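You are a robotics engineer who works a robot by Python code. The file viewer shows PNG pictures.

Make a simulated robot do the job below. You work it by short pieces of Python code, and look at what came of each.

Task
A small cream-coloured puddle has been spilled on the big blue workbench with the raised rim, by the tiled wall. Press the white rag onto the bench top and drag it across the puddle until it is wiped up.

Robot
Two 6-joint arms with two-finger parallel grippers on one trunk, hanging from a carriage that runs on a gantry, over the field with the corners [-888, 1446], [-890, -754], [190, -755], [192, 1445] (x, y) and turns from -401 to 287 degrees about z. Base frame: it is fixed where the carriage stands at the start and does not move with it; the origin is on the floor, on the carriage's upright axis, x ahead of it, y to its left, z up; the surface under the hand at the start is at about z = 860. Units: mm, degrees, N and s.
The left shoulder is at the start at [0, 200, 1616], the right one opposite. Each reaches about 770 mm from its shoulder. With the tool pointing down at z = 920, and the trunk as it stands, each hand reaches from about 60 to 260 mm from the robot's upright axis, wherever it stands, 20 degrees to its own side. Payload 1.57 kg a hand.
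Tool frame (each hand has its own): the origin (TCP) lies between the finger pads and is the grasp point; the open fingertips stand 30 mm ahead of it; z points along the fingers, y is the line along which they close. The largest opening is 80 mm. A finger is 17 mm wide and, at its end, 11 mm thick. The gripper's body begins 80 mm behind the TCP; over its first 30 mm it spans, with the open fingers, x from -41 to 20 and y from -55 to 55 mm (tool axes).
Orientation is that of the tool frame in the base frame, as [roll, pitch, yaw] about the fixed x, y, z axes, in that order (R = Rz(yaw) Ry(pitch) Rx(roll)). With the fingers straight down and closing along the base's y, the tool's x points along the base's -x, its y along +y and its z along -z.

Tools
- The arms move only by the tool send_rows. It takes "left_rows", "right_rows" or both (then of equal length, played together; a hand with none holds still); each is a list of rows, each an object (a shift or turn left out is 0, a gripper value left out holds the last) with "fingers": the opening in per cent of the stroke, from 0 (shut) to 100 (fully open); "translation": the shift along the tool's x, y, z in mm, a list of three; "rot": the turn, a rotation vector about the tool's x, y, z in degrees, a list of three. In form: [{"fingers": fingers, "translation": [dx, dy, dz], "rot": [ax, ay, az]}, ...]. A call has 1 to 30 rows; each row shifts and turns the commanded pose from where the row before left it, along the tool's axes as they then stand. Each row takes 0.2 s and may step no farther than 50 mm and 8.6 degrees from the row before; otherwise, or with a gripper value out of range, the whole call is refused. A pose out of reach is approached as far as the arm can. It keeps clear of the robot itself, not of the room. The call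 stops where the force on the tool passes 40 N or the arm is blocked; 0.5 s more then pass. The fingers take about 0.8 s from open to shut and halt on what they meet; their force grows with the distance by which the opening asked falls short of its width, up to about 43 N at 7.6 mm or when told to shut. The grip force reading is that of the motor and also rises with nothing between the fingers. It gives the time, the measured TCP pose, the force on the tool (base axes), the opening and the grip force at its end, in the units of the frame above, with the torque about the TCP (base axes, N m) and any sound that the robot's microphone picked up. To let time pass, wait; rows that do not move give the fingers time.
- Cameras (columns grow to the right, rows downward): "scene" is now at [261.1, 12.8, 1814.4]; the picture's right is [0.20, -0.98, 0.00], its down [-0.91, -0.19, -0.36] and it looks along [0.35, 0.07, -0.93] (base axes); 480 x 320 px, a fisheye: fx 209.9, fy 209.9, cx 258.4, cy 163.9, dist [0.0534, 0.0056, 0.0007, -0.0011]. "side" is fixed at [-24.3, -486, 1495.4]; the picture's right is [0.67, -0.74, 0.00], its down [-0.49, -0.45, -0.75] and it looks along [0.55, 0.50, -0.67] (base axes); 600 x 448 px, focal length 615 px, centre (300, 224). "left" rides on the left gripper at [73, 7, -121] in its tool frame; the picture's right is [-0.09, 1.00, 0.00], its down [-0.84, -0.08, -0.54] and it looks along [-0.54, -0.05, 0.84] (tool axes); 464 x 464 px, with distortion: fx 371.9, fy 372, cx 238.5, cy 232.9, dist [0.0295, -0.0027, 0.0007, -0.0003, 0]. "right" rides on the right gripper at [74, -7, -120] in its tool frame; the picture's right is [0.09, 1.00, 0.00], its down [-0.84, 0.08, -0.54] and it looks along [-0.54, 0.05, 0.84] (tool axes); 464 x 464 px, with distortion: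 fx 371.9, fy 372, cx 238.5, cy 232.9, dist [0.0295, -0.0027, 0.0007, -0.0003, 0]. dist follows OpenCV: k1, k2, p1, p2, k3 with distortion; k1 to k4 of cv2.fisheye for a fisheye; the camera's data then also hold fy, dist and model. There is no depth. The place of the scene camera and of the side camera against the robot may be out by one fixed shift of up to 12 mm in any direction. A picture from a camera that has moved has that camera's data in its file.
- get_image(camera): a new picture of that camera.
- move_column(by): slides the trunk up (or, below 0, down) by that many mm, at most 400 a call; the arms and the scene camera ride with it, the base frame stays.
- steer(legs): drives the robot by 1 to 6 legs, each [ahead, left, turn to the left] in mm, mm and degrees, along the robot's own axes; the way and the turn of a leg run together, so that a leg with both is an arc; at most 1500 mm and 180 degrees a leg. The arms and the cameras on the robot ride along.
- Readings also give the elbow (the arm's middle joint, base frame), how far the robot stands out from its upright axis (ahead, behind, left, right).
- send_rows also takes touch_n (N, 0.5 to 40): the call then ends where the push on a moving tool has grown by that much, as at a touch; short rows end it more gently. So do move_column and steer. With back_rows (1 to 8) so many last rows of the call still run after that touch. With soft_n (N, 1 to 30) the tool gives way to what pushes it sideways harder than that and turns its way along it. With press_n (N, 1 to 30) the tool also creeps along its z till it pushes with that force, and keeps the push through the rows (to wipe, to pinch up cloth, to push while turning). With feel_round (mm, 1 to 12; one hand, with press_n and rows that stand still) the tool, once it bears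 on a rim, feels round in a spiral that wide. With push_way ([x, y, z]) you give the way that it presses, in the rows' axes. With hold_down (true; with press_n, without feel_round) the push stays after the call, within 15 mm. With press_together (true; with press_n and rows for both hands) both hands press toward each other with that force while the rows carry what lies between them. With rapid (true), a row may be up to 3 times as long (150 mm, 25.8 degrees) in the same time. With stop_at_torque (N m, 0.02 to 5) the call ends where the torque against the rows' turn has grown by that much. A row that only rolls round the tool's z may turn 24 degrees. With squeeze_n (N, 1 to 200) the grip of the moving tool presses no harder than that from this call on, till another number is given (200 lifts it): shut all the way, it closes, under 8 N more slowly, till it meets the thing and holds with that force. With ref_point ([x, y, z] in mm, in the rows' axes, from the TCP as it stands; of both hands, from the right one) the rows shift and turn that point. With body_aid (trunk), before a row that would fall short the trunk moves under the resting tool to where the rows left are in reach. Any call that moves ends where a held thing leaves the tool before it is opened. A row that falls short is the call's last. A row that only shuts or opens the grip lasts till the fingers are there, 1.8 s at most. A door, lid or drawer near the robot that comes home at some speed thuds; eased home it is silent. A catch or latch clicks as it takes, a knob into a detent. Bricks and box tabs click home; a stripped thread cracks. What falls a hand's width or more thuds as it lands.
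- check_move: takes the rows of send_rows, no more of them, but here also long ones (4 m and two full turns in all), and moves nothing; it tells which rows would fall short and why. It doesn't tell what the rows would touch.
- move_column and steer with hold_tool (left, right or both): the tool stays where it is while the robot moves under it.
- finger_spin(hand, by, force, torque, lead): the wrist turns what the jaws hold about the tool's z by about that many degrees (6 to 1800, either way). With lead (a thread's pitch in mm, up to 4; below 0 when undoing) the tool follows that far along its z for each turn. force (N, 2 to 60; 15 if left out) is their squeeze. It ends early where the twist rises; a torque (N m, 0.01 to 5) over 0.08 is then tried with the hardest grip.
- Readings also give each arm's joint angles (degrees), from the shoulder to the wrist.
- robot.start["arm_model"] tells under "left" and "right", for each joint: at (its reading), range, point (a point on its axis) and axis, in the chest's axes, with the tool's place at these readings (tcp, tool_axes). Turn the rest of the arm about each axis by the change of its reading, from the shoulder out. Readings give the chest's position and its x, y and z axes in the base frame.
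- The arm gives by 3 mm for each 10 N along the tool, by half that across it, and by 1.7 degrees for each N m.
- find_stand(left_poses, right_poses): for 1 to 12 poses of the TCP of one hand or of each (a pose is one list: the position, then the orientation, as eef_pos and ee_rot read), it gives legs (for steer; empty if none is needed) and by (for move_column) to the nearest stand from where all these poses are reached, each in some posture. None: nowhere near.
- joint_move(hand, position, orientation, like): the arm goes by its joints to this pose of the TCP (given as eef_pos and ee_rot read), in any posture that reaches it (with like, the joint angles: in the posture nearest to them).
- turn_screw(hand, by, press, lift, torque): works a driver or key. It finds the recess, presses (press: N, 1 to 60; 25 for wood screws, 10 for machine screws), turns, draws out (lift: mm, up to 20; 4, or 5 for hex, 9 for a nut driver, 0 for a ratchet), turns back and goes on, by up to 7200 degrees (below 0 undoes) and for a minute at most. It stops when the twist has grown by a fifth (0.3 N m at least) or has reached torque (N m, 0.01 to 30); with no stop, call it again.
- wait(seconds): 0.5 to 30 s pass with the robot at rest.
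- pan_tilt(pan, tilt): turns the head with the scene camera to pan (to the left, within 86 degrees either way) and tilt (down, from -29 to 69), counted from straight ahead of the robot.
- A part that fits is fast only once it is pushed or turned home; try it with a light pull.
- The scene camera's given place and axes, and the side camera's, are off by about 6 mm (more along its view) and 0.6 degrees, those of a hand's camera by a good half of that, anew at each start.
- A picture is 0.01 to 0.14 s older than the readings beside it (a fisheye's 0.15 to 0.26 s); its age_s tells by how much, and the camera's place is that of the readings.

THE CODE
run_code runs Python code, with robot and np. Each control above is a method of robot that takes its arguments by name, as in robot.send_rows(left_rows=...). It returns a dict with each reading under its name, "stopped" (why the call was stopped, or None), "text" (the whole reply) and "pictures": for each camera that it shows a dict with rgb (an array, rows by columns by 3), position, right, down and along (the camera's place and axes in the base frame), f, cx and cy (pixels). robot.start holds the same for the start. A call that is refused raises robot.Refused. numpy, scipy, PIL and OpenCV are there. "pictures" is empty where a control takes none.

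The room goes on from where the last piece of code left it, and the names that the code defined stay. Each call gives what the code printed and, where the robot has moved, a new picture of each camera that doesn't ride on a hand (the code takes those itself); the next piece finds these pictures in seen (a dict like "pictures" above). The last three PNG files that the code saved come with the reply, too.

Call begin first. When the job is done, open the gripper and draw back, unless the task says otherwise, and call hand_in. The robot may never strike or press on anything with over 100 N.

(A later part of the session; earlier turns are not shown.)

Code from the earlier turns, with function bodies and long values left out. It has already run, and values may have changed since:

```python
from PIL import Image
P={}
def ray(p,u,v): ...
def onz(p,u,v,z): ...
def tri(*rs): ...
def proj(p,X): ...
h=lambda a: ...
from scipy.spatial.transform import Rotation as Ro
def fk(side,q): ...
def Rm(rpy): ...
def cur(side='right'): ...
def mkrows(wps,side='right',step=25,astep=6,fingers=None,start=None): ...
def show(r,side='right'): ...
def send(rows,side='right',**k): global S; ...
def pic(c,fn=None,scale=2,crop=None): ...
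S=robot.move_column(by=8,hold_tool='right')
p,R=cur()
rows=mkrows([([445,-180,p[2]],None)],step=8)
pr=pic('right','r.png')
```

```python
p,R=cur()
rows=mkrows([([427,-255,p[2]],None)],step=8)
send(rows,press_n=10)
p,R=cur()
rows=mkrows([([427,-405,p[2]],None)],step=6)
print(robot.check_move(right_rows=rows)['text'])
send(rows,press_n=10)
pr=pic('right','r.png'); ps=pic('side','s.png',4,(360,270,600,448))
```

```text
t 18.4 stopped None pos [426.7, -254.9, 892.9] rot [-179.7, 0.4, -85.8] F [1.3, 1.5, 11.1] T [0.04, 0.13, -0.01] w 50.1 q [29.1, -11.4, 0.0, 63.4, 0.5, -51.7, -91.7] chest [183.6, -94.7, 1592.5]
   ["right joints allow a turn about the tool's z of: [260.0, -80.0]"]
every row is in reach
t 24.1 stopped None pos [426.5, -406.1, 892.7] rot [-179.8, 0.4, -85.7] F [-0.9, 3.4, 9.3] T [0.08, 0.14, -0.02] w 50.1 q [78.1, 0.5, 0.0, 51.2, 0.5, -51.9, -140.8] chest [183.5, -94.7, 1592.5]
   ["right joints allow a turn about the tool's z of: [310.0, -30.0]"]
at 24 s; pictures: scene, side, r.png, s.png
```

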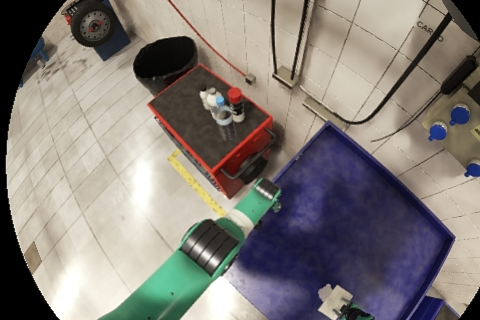

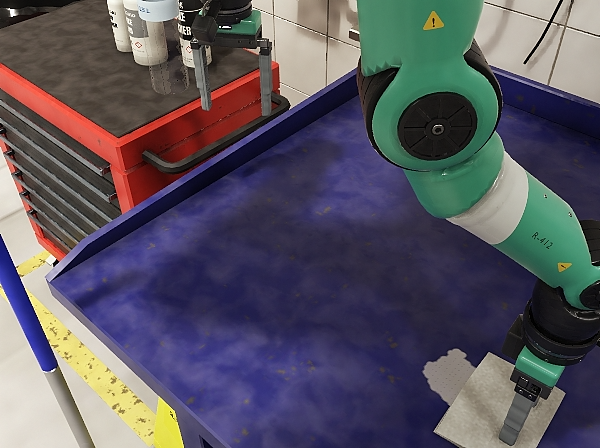

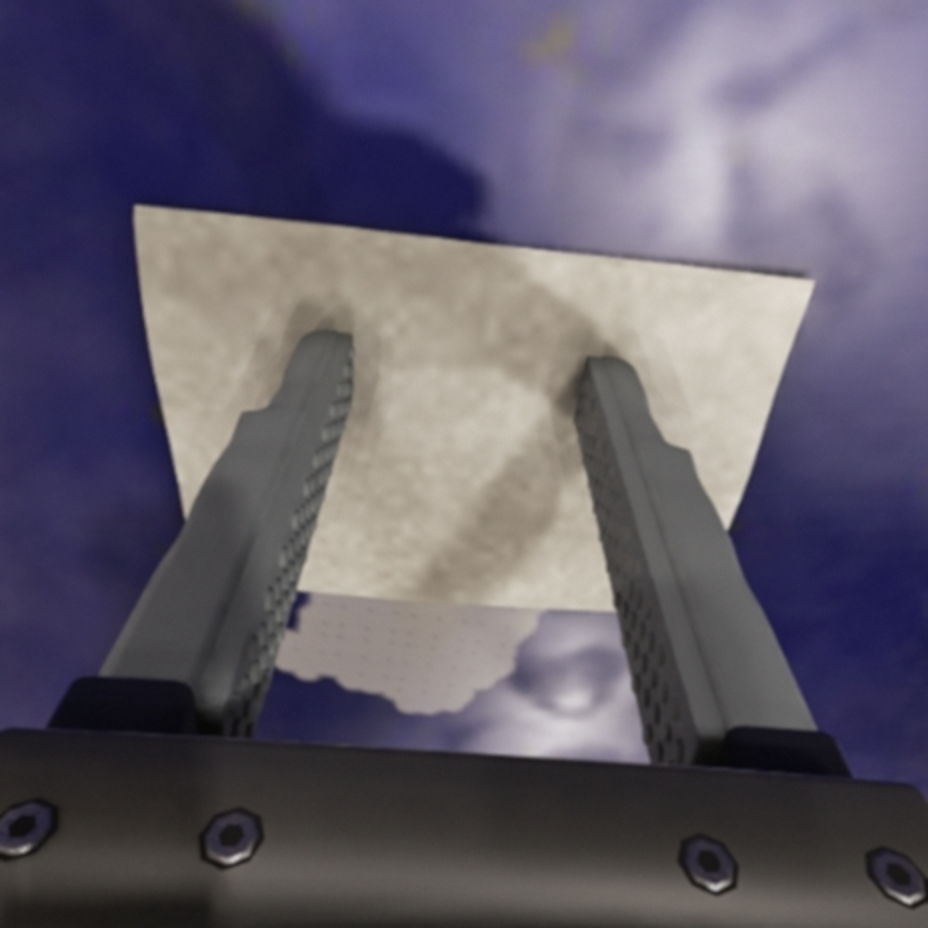

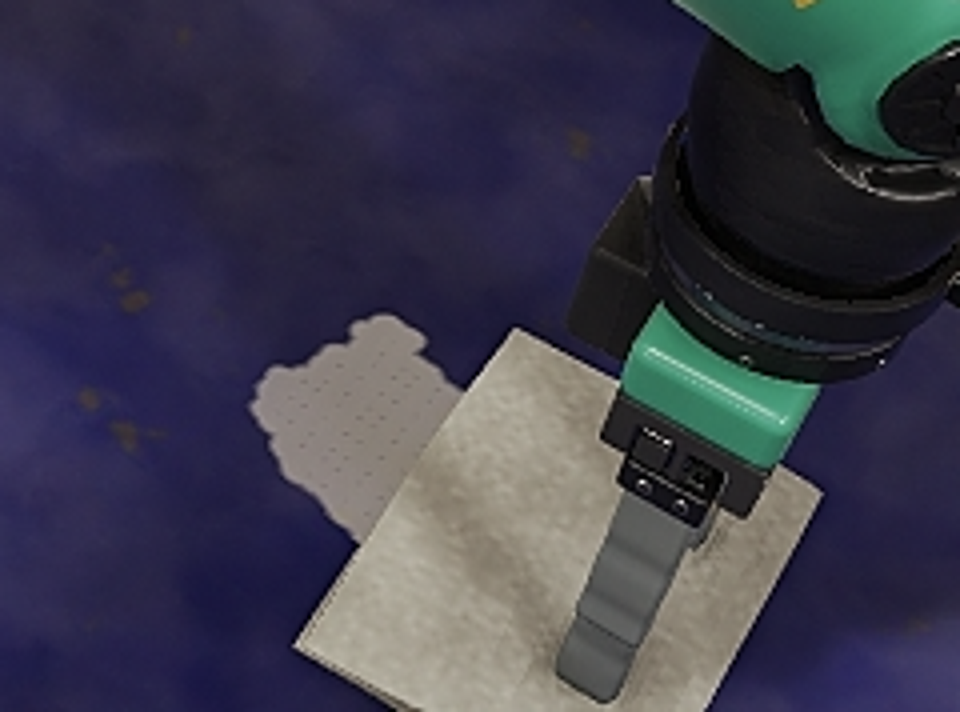

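```python
def drag(pts,step=6,F=10):
    p,R=cur()
    rows=mkrows([([x,y,p[2]],None) for x,y in pts],step=step)
    for i in range(0,len(rows),30):
        r=send(rows[i:i+30],press_n=F)
        if r['stopped']: return False
    return True
drag([(427,-230)])
pr=pic('right','r.png'); ps=pic('side','s.png',4,(360,270,600,448))
```

```text
t 30.5 stopped None pos [429.4, -230.7, 891.8] rot [-179.7, -0.3, -85.6] F [0.3, -3.4, 11.2] T [-0.11, 0.12, 0.04] w 50.1 q [18.3, -10.3, 0.0, 62.4, -0.2, -51.9, -80.6] chest [183.6, -95.2, 1592.5]
   ["right joints allow a turn about the tool's z of: [250.0, -90.0]"]
at 30 s; pictures: scene, side, r.png, s.png
```

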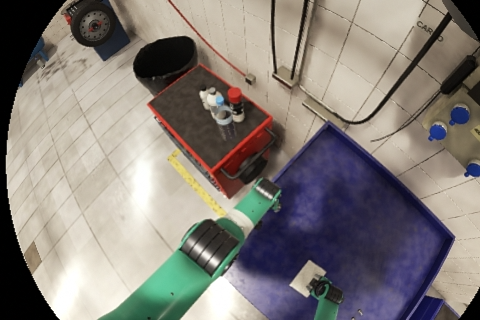

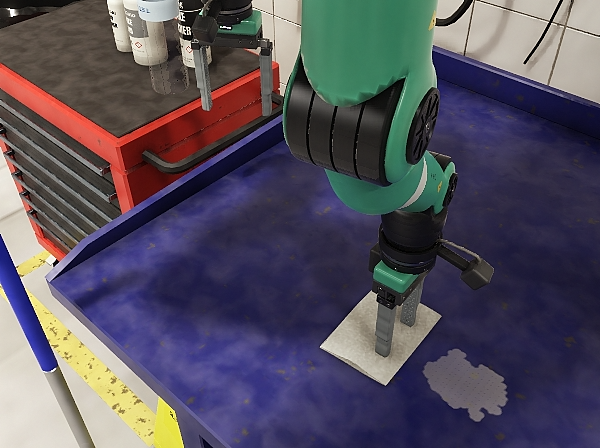

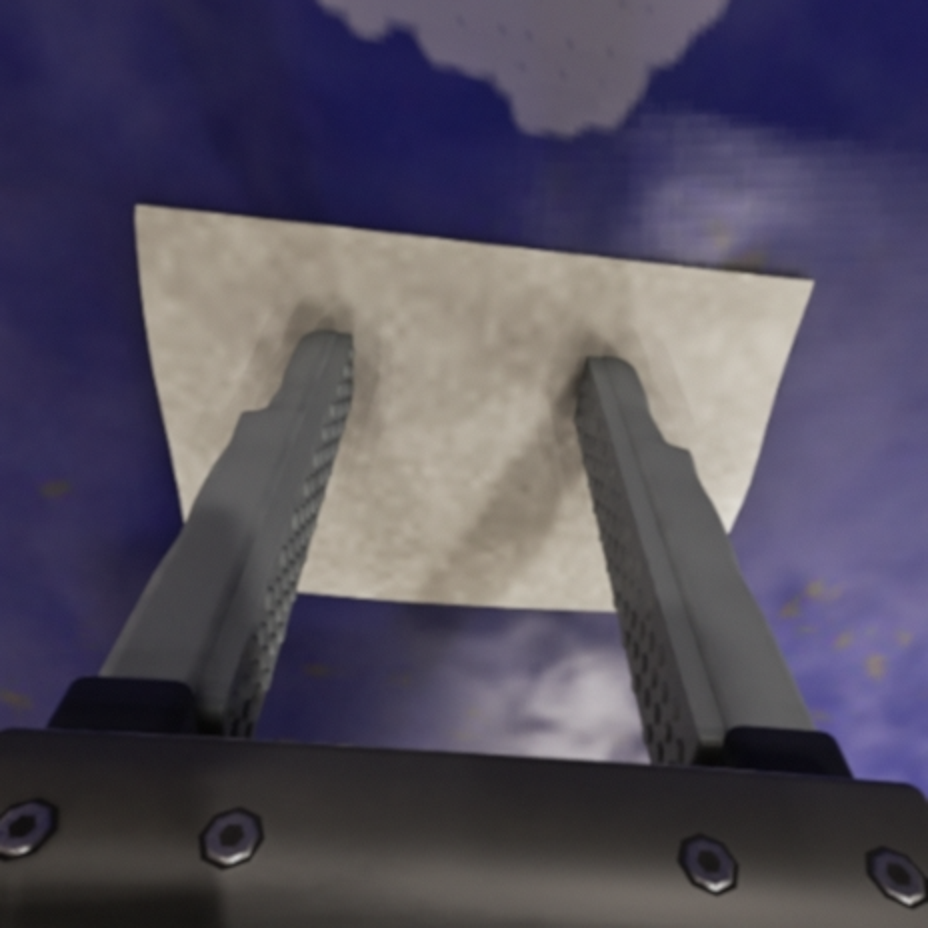

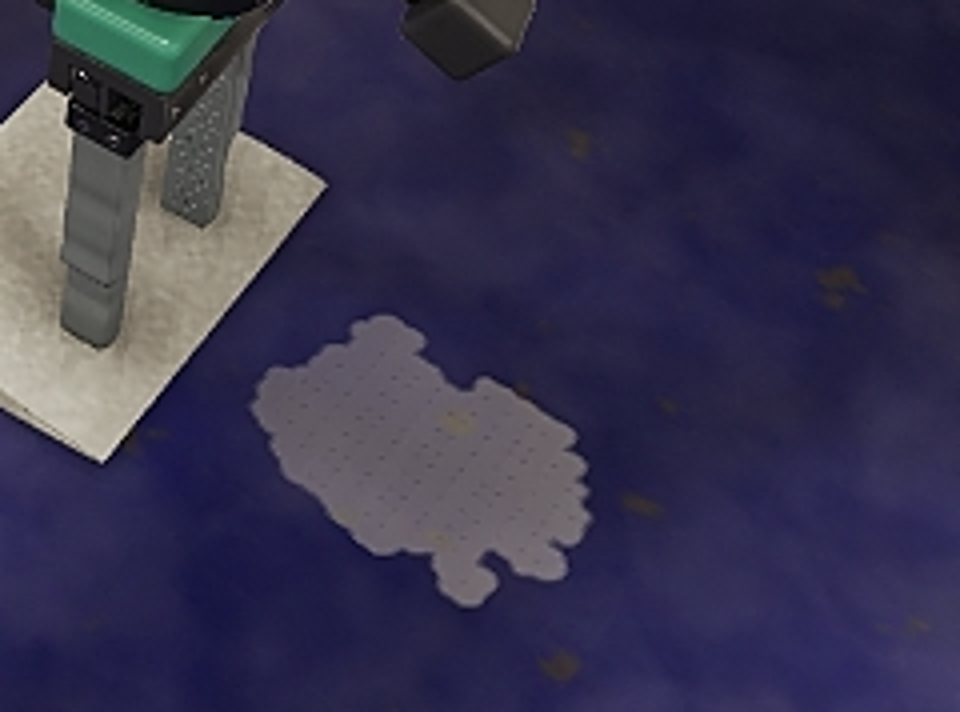

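```python
sc=pic('scene','sc.png',8,(300,270,400,320))
for k in range(2):
    if not drag([(427,-415)],step=6.5,F=12): break
    if k==1: pr=pic('right','r.png')
    if not drag([(427,-230)],step=6.5,F=12): break
ps=pic('side','s.png',4,(360,270,600,448))
```

```text
t 36.8 stopped None pos [425.1, -412.1, 892.3] rot [-179.7, 0.4, -85.8] F [0.6, 3.3, 13.1] T [0.11, 0.11, -0.01] w 50.1 q [79.8, 1.2, 0.0, 50.2, 0.5, -51.7, -142.5] chest [183.6, -94.7, 1592.5]
   ["right joints allow a turn about the tool's z of: [310.0, -30.0]"]
t 43.0 stopped None pos [426.2, -230.9, 893.0] rot [-179.7, -0.2, -85.6] F [0.4, -3.3, 10.0] T [-0.11, 0.07, 0.04] w 50.1 q [18.0, -10.8, 0.0, 62.8, -0.3, -51.9, -80.3] chest [183.6, -95.2, 1592.5]
   ["right joints allow a turn about the tool's z of: [250.0, -90.0]"]
t 49.3 stopped None pos [424.7, -411.1, 892.2] rot [-179.7, 0.5, -85.8] F [0.0, 4.7, 13.4] T [0.06, 0.12, -0.04] w 50.1 q [79.8, 1.2, 0.0, 50.3, 0.5, -51.7, -142.4] chest [183.6, -94.7, 1592.5]
   ["right joints allow a turn about the tool's z of: [310.0, -30.0]"]
t 55.4 stopped None pos [428.4, -234.8, 892.1] rot [-180.0, -0.2, -85.6] F [-1.0, -3.2, 11.1] T [-0.08, 0.11, 0.01] w 50.1 q [19.6, -10.4, 0.0, 62.5, -0.2, -51.9, -81.9] chest [183.5, -95.2, 1592.5]
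   ["right joints allow a turn about the tool's z of: [250.0, -90.0]"]
at 55 s; pictures: scene, side, sc.png, r.png, s.png
```

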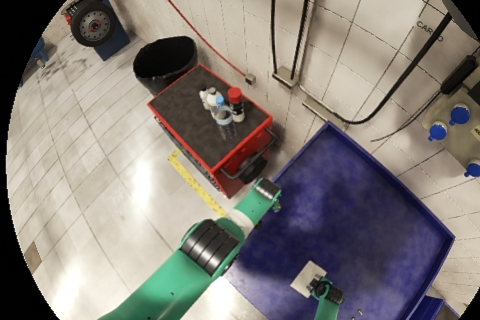

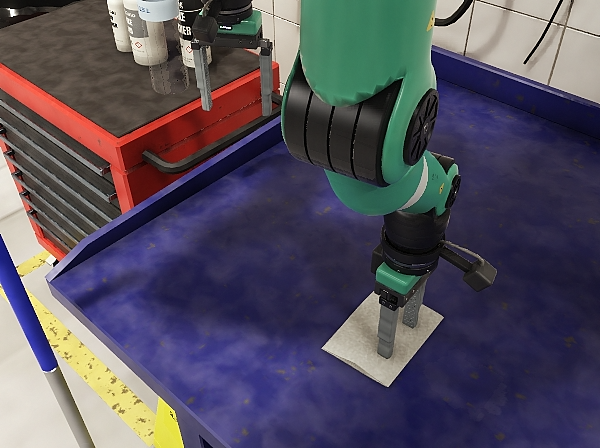

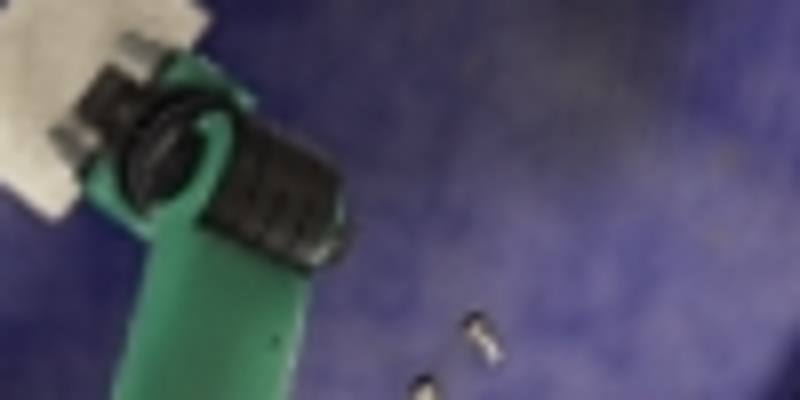

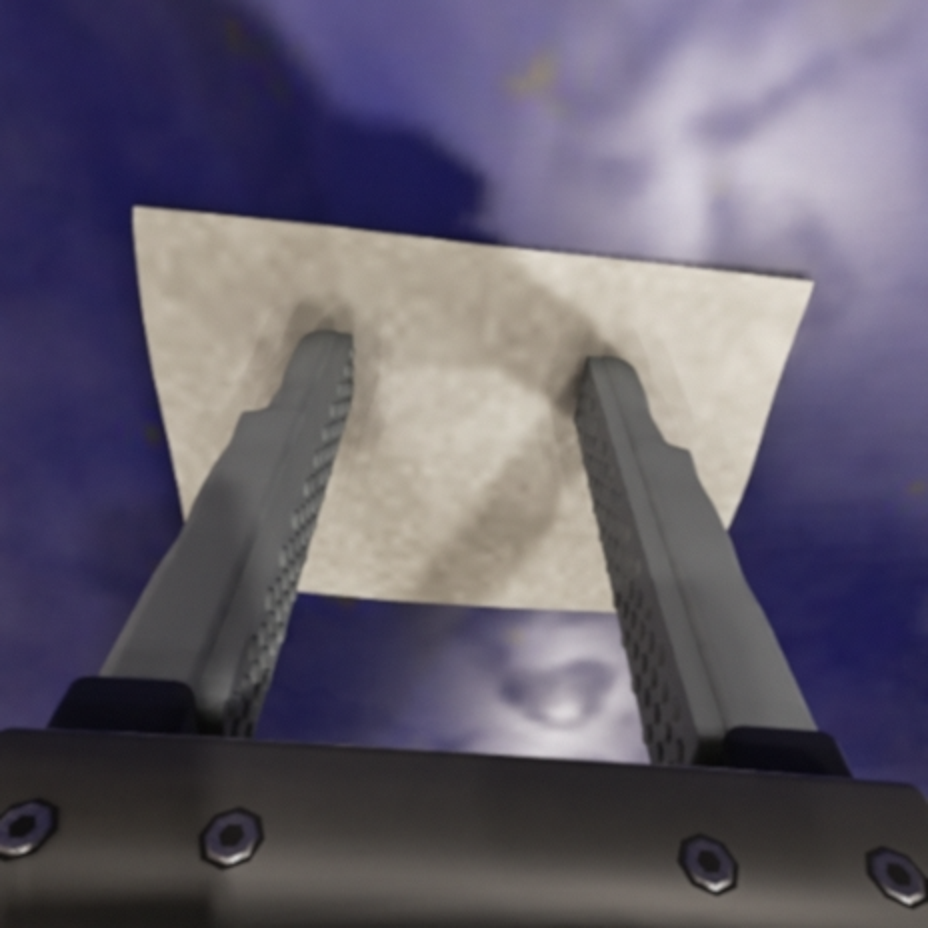

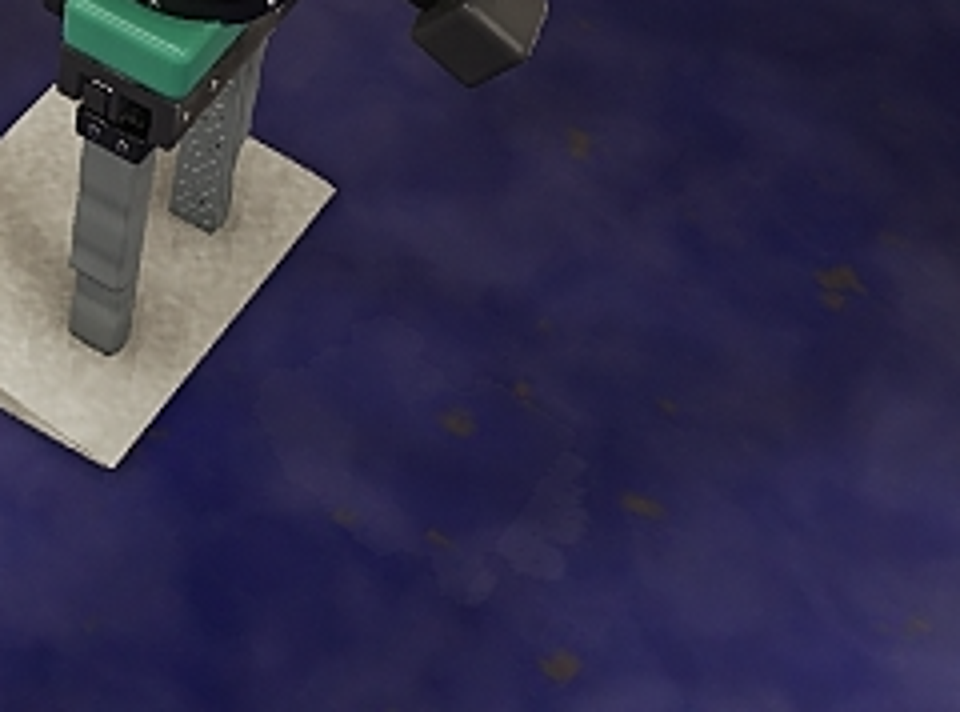

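```python
ps_prev=ps
ok=True
for x in (415,440,427):
    ok=ok and drag([(x,-260)],step=6.5,F=12) and drag([(x,-420)],step=6.5,F=12) and drag([(x,-235)],step=6.5,F=12)
ps=pic('side','s.png',4,(360,270,600,448))
a=ps['rgb'][320:440,400:540].astype(float);b=ps_prev['rgb'][320:440,400:540].astype(float)
im=np.hstack([b,a]);im=np.clip((im-20)*3.5,0,255).astype(np.uint8)
Image.fromarray(im).resize((1400,600),Image.BICUBIC).save('cmp.png')
```

```text
t 57.0 stopped None pos [417.8, -255.5, 892.2] rot [-179.6, 0.4, -85.7] F [2.9, 3.9, 14.2] T [0.07, 0.18, -0.06] w 49.8 q [29.7, -13.1, 0.0, 64.7, 0.6, -51.3, -92.3] chest [183.8, -94.6, 1592.6]
   ["right joints allow a turn about the tool's z of: [260.0, -80.0]"]
t 62.9 stopped None pos [410.5, -422.0, 892.4] rot [-179.8, 0.5, -85.8] F [0.5, 4.3, 13.1] T [0.13, 0.14, 0.0] w 49.9 q [84.5, 0.9, 0.0, 50.6, 0.5, -51.8, -147.1] chest [183.6, -94.7, 1592.6]
   ["right joints allow a turn about the tool's z of: [320.0, -20.0]"]
t 69.1 stopped None pos [415.1, -237.1, 893.6] rot [-179.8, -0.2, -85.7] F [-0.3, -3.9, 10.6] T [-0.09, 0.08, 0.05] w 49.9 q [19.6, -12.8, 0.0, 64.5, -0.3, -51.5, -82.0] chest [183.5, -95.2, 1592.5]
   ["right joints allow a turn about the tool's z of: [250.0, -90.0]"]
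t 70.8 stopped None pos [438.4, -257.3, 892.1] rot [180.0, 0.4, -85.8] F [-2.6, 2.6, 13.3] T [0.03, 0.12, 0.0] w 49.9 q [30.4, -9.1, 0.0, 61.4, 0.6, -52.3, -93.1] chest [183.3, -94.6, 1592.5]
   ["right joints allow a turn about the tool's z of: [260.0, -80.0]"]
t 76.5 stopped None pos [440.6, -418.3, 892.6] rot [-179.9, 0.4, -85.7] F [0.4, 3.0, 10.0] T [0.09, 0.09, -0.05] w 49.9 q [78.0, 5.0, 0.0, 45.4, 0.6, -50.6, -140.6] chest [183.6, -94.7, 1592.4]
   ["right joints allow a turn about the tool's z of: [310.0, -30.0]"]
t 82.7 stopped None pos [442.8, -238.7, 894.0] rot [-179.8, -0.2, -85.6] F [0.9, -3.4, 11.3] T [-0.12, 0.08, 0.04] w 49.9 q [22.3, -8.1, 0.0, 60.4, -0.2, -52.2, -84.7] chest [183.5, -95.2, 1592.5]
   ["right joints allow a turn about the tool's z of: [250.0, -80.0]"]
t 84.2 stopped None pos [429.4, -256.1, 892.9] rot [-179.6, 0.4, -85.7] F [3.3, 3.1, 13.3] T [0.01, 0.19, -0.03] w 49.8 q [29.8, -11.0, 0.0, 63.1, 0.5, -51.7, -92.4] chest [183.8, -94.6, 1592.6]
   ["right joints allow a turn about the tool's z of: [260.0, -80.0]"]
t 89.8 stopped None pos [422.7, -421.3, 893.0] rot [-179.8, 0.6, -85.8] F [0.0, 3.8, 13.8] T [0.08, 0.12, -0.03] w 49.9 q [81.9, 2.5, 0.0, 48.6, 0.5, -51.4, -144.5] chest [183.6, -94.6, 1592.6]
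   ["right joints allow a turn about the tool's z of: [310.0, -20.0]"]
t 96.2 stopped None pos [426.6, -238.2, 893.2] rot [-179.8, -0.2, -85.5] F [0.1, -3.3, 11.4] T [-0.13, 0.13, 0.03] w 49.9 q [21.0, -10.8, 0.0, 62.9, -0.2, -51.9, -83.4] chest [183.5, -95.2, 1592.5]
   ["right joints allow a turn about the tool's z of: [250.0, -90.0]"]
at 96 s; pictures: scene, side, s.png, cmp.png
```

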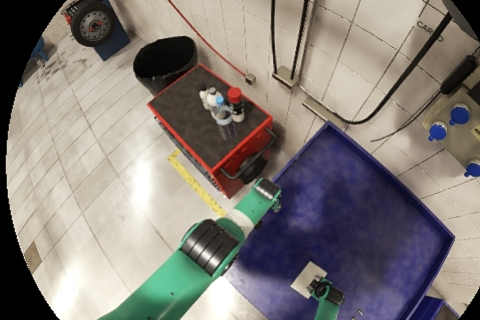

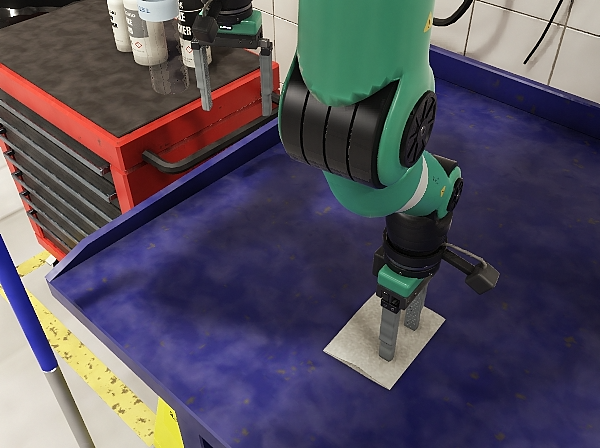

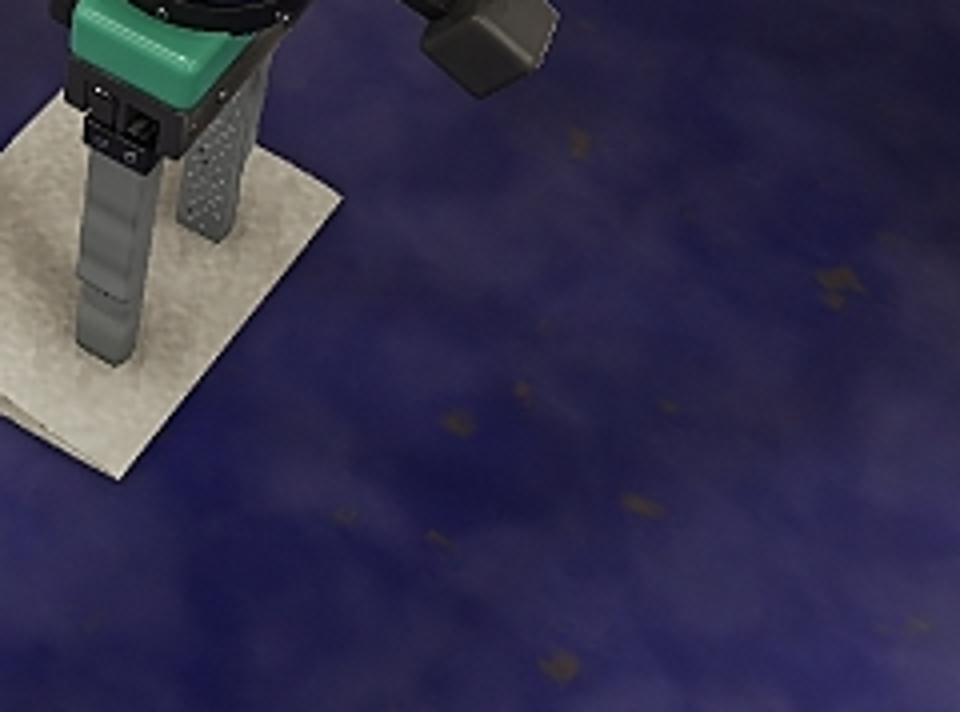

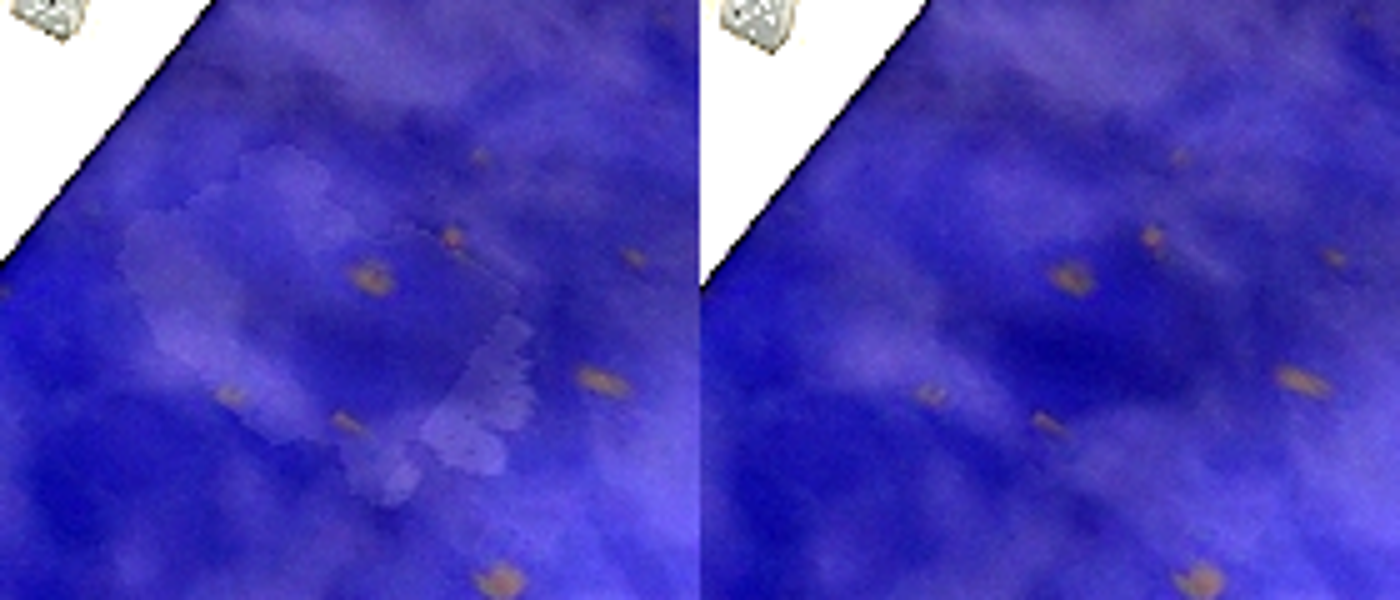

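```python
drag([(447,-180),(472.5,-94.7)],step=7,F=8)
S=robot.move_column(by=40); show(S)
send([{'fingers':100}])
pr=pic('right','r.png')
ps=pic('side')
im=np.clip((ps['rgb'][200:448,240:600].astype(float)-20)*3,0,255).astype(np.uint8)
Image.fromarray(im).resize((1080,744),Image.BICUBIC).save('cmp.png')
print(S['trunk travel left (down, up)'])
```

```text
t 101.1 stopped None pos [473.5, -93.8, 893.0] rot [-179.8, -0.1, -85.6] F [0.0, -2.4, 5.8] T [-0.06, 0.04, 0.0] w 49.9 q [-10.9, 14.5, 0.0, 30.6, -0.2, -45.0, -51.4] chest [183.5, -94.9, 1592.5]
   ["right joints allow a turn about the tool's z of: [220.0, -120.0]"]
t 102.3 stopped None pos [472.1, -92.7, 932.1] rot [-179.7, 0.1, -85.6] F [-0.4, -0.3, -0.4] T [0.01, 0.02, -0.02] w 49.9 q [-11.0, 15.2, 0.0, 28.6, -0.1, -43.6, -51.3] chest [182.4, -94.4, 1633.1]
t 103.1 stopped None pos [472.1, -92.8, 932.1] rot [-179.7, 0.1, -85.6] F [-0.1, -0.1, 0.3] T [-0.02, 0.03, -0.03] w 80.1 q [-11.0, 15.3, 0.0, 28.6, -0.1, -43.5, -51.3] chest [182.3, -94.4, 1633.1]
   ["right joints allow a turn about the tool's z of: [220.0, -120.0]"]
[-632.0, 4.0]
at 103 s; pictures: scene, side, r.png, cmp.png
```

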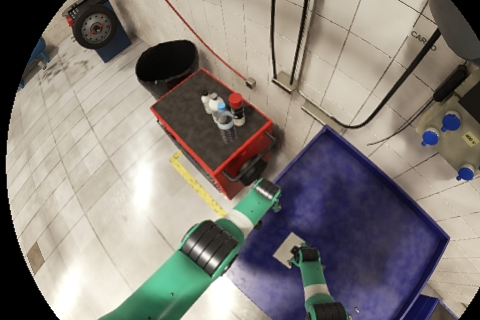

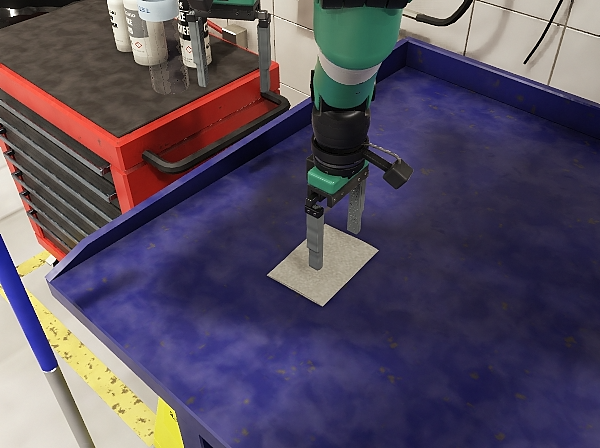

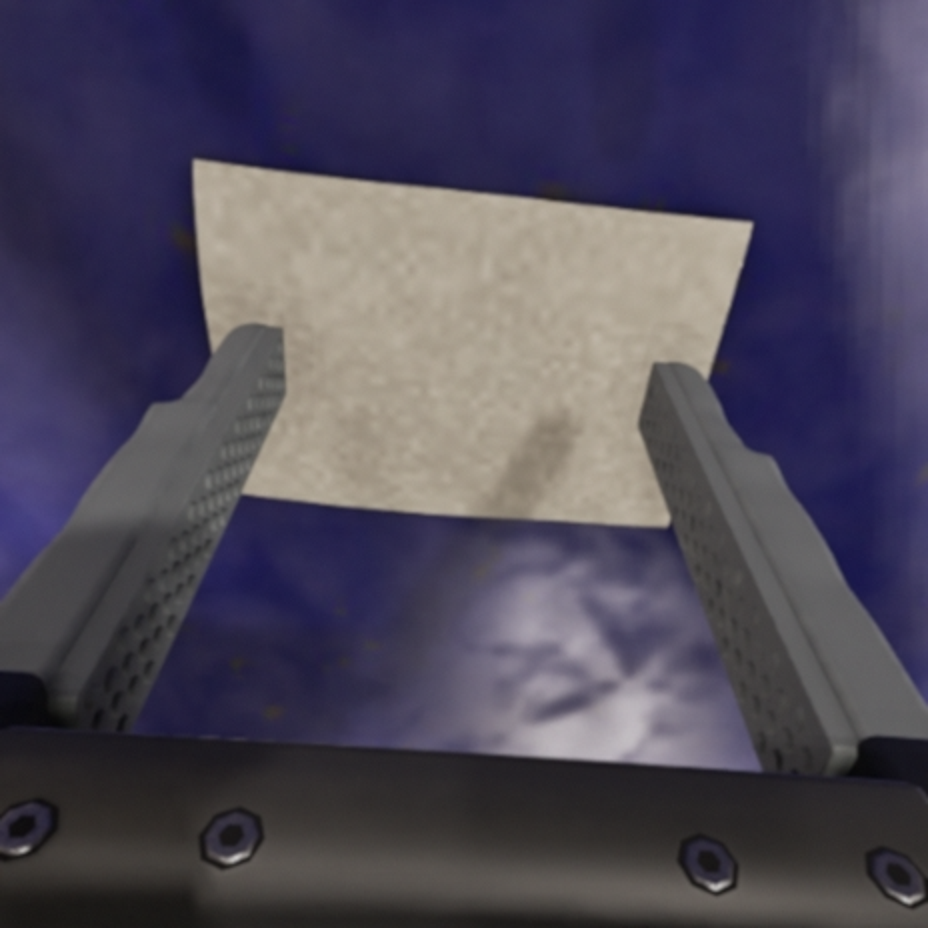

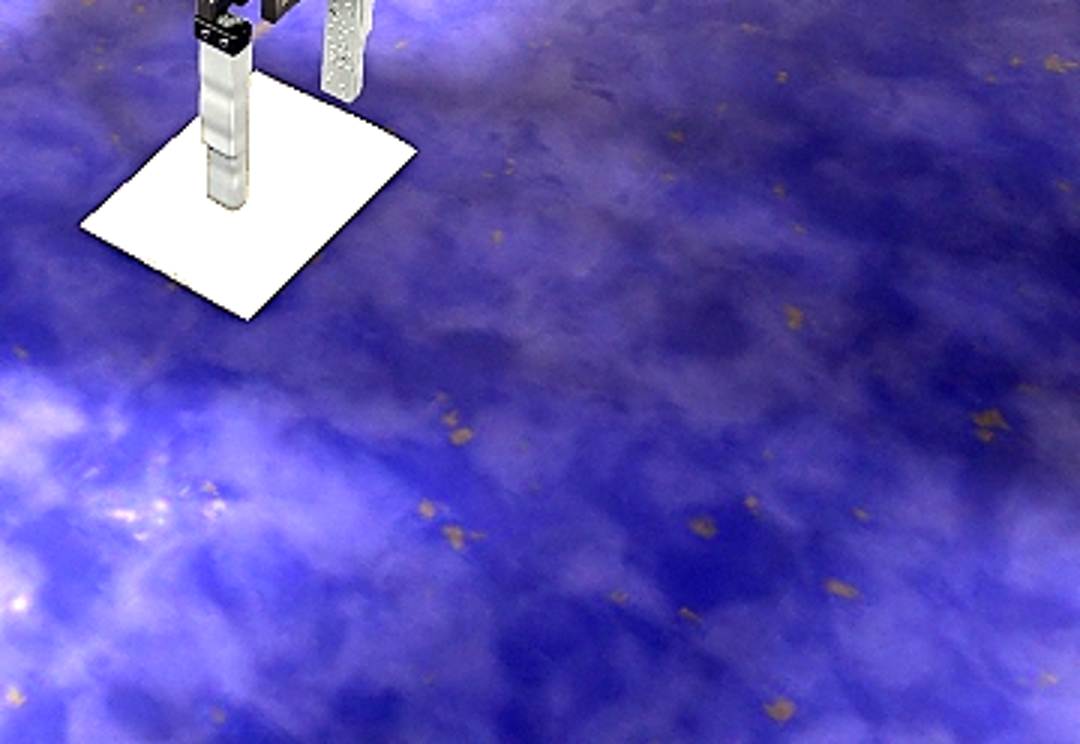

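```python
C=np.array(S['chest position']);CA=np.array(S['chest axes']).T
q0=np.array(S['right_joint angles']);q1=np.array([18,40.5,0,14,0,-54.5,-18])
wps=[]
for t in np.linspace(0,1,13)[1:]:
    p,R=fk('right',q0+(q1-q0)*t); wps.append((C+CA@p,Ro.from_matrix(CA@R)))
print([w[0][2].round() for w in wps])
rows=mkrows(wps,step=40,astep=8)
print(robot.check_move(right_rows=rows)['text'])
send(rows)
S=robot.steer(legs=[[0,0,-31.8],[-182,95,0]]); show(S)
pr=pic('right'); sc=pic('scene')
Image.fromarray(np.hstack([P['right']['rgb'],pr['rgb']])).resize((1624,812),Image.BICUBIC).save('cmp.png')
Image.fromarray(np.hstack([P['scene']['rgb'][140:290,250:440],sc['rgb'][140:290,250:440]])).resize((1520,600),Image.BICUBIC).save('sc.png')
```

```text
[np.float64(939.0), np.float64(946.0), np.float64(953.0), np.float64(961.0), np.float64(969.0), np.float64(977.0), np.float64(986.0), np.float64(995.0), np.float64(1005.0), np.float64(1015.0), np.float64(1025.0), np.float64(1036.0)]
every row is in reach
t 106.1 stopped None pos [669.5, -169.6, 1036.8] rot [179.6, 0.0, -148.0] F [-0.2, 0.7, -0.5] T [-0.03, 0.02, 0.01] w 80.1 q [18.3, 43.7, 0.0, 7.0, 0.4, -50.7, -18.5] chest [182.3, -94.4, 1632.9]
   ["right joints allow a turn about the tool's z of: [190.0, -150.0]"]
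t 109.4 stopped None pos [375.9, -320.7, 1035.1] rot [179.6, 0.1, 179.7] F [0.3, -0.5, 0.1] T [-0.02, 0.02, -0.01] w 80.1 q [18.2, 43.6, 0.0, 7.1, 0.4, -50.6, -18.4] chest [3.2, 0.9, 1632.6]
at 109 s; pictures: scene, side, cmp.png, sc.png
```

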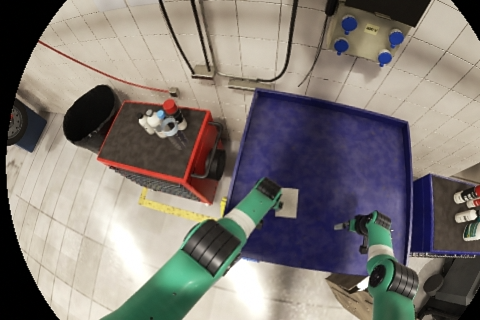

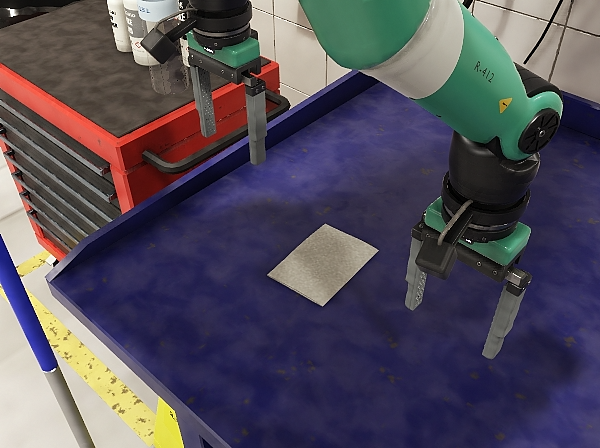

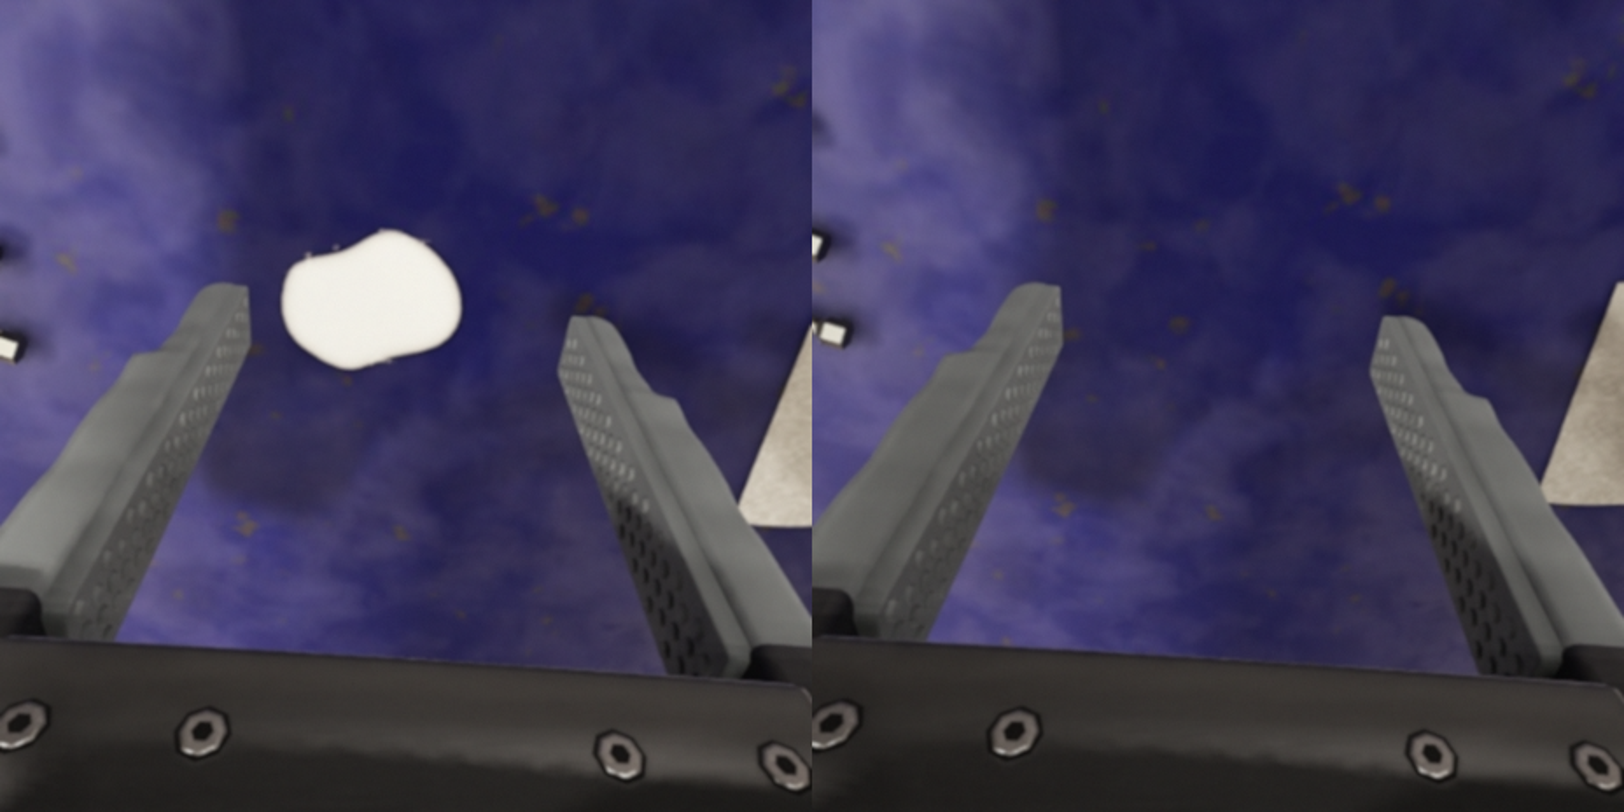

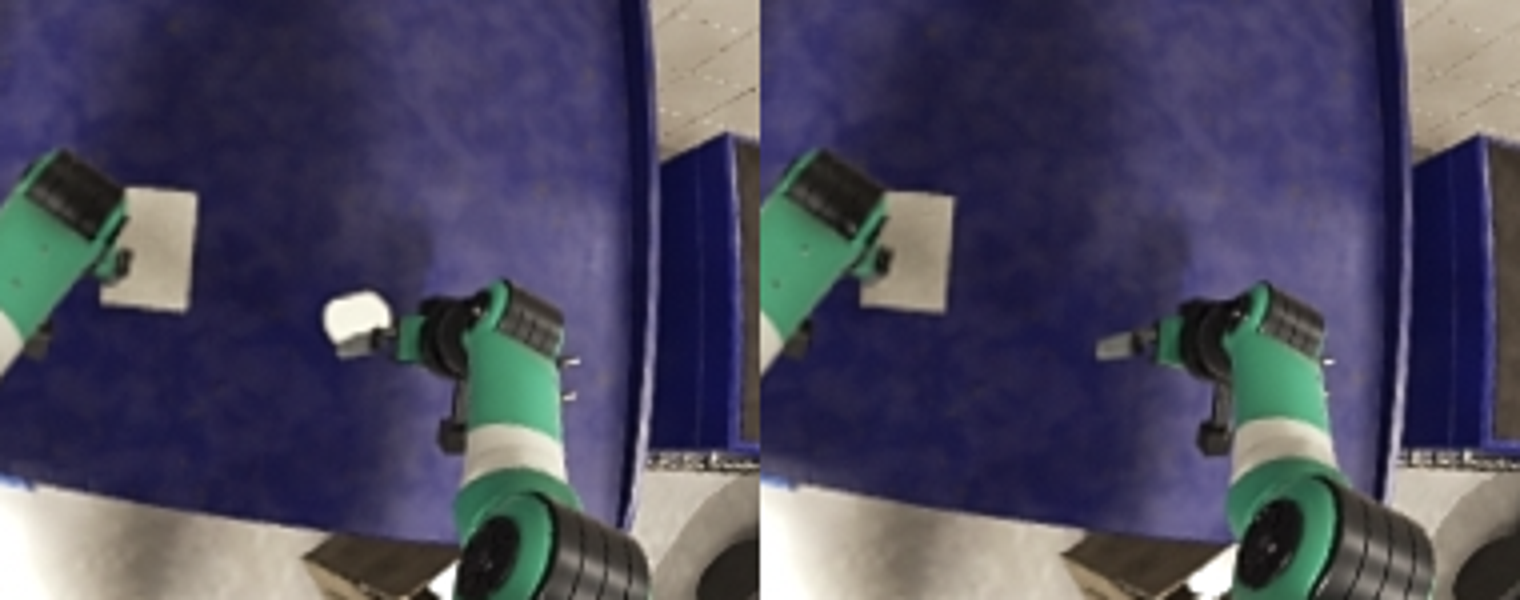

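Request:
hand_in()

```text
Handed in.
```

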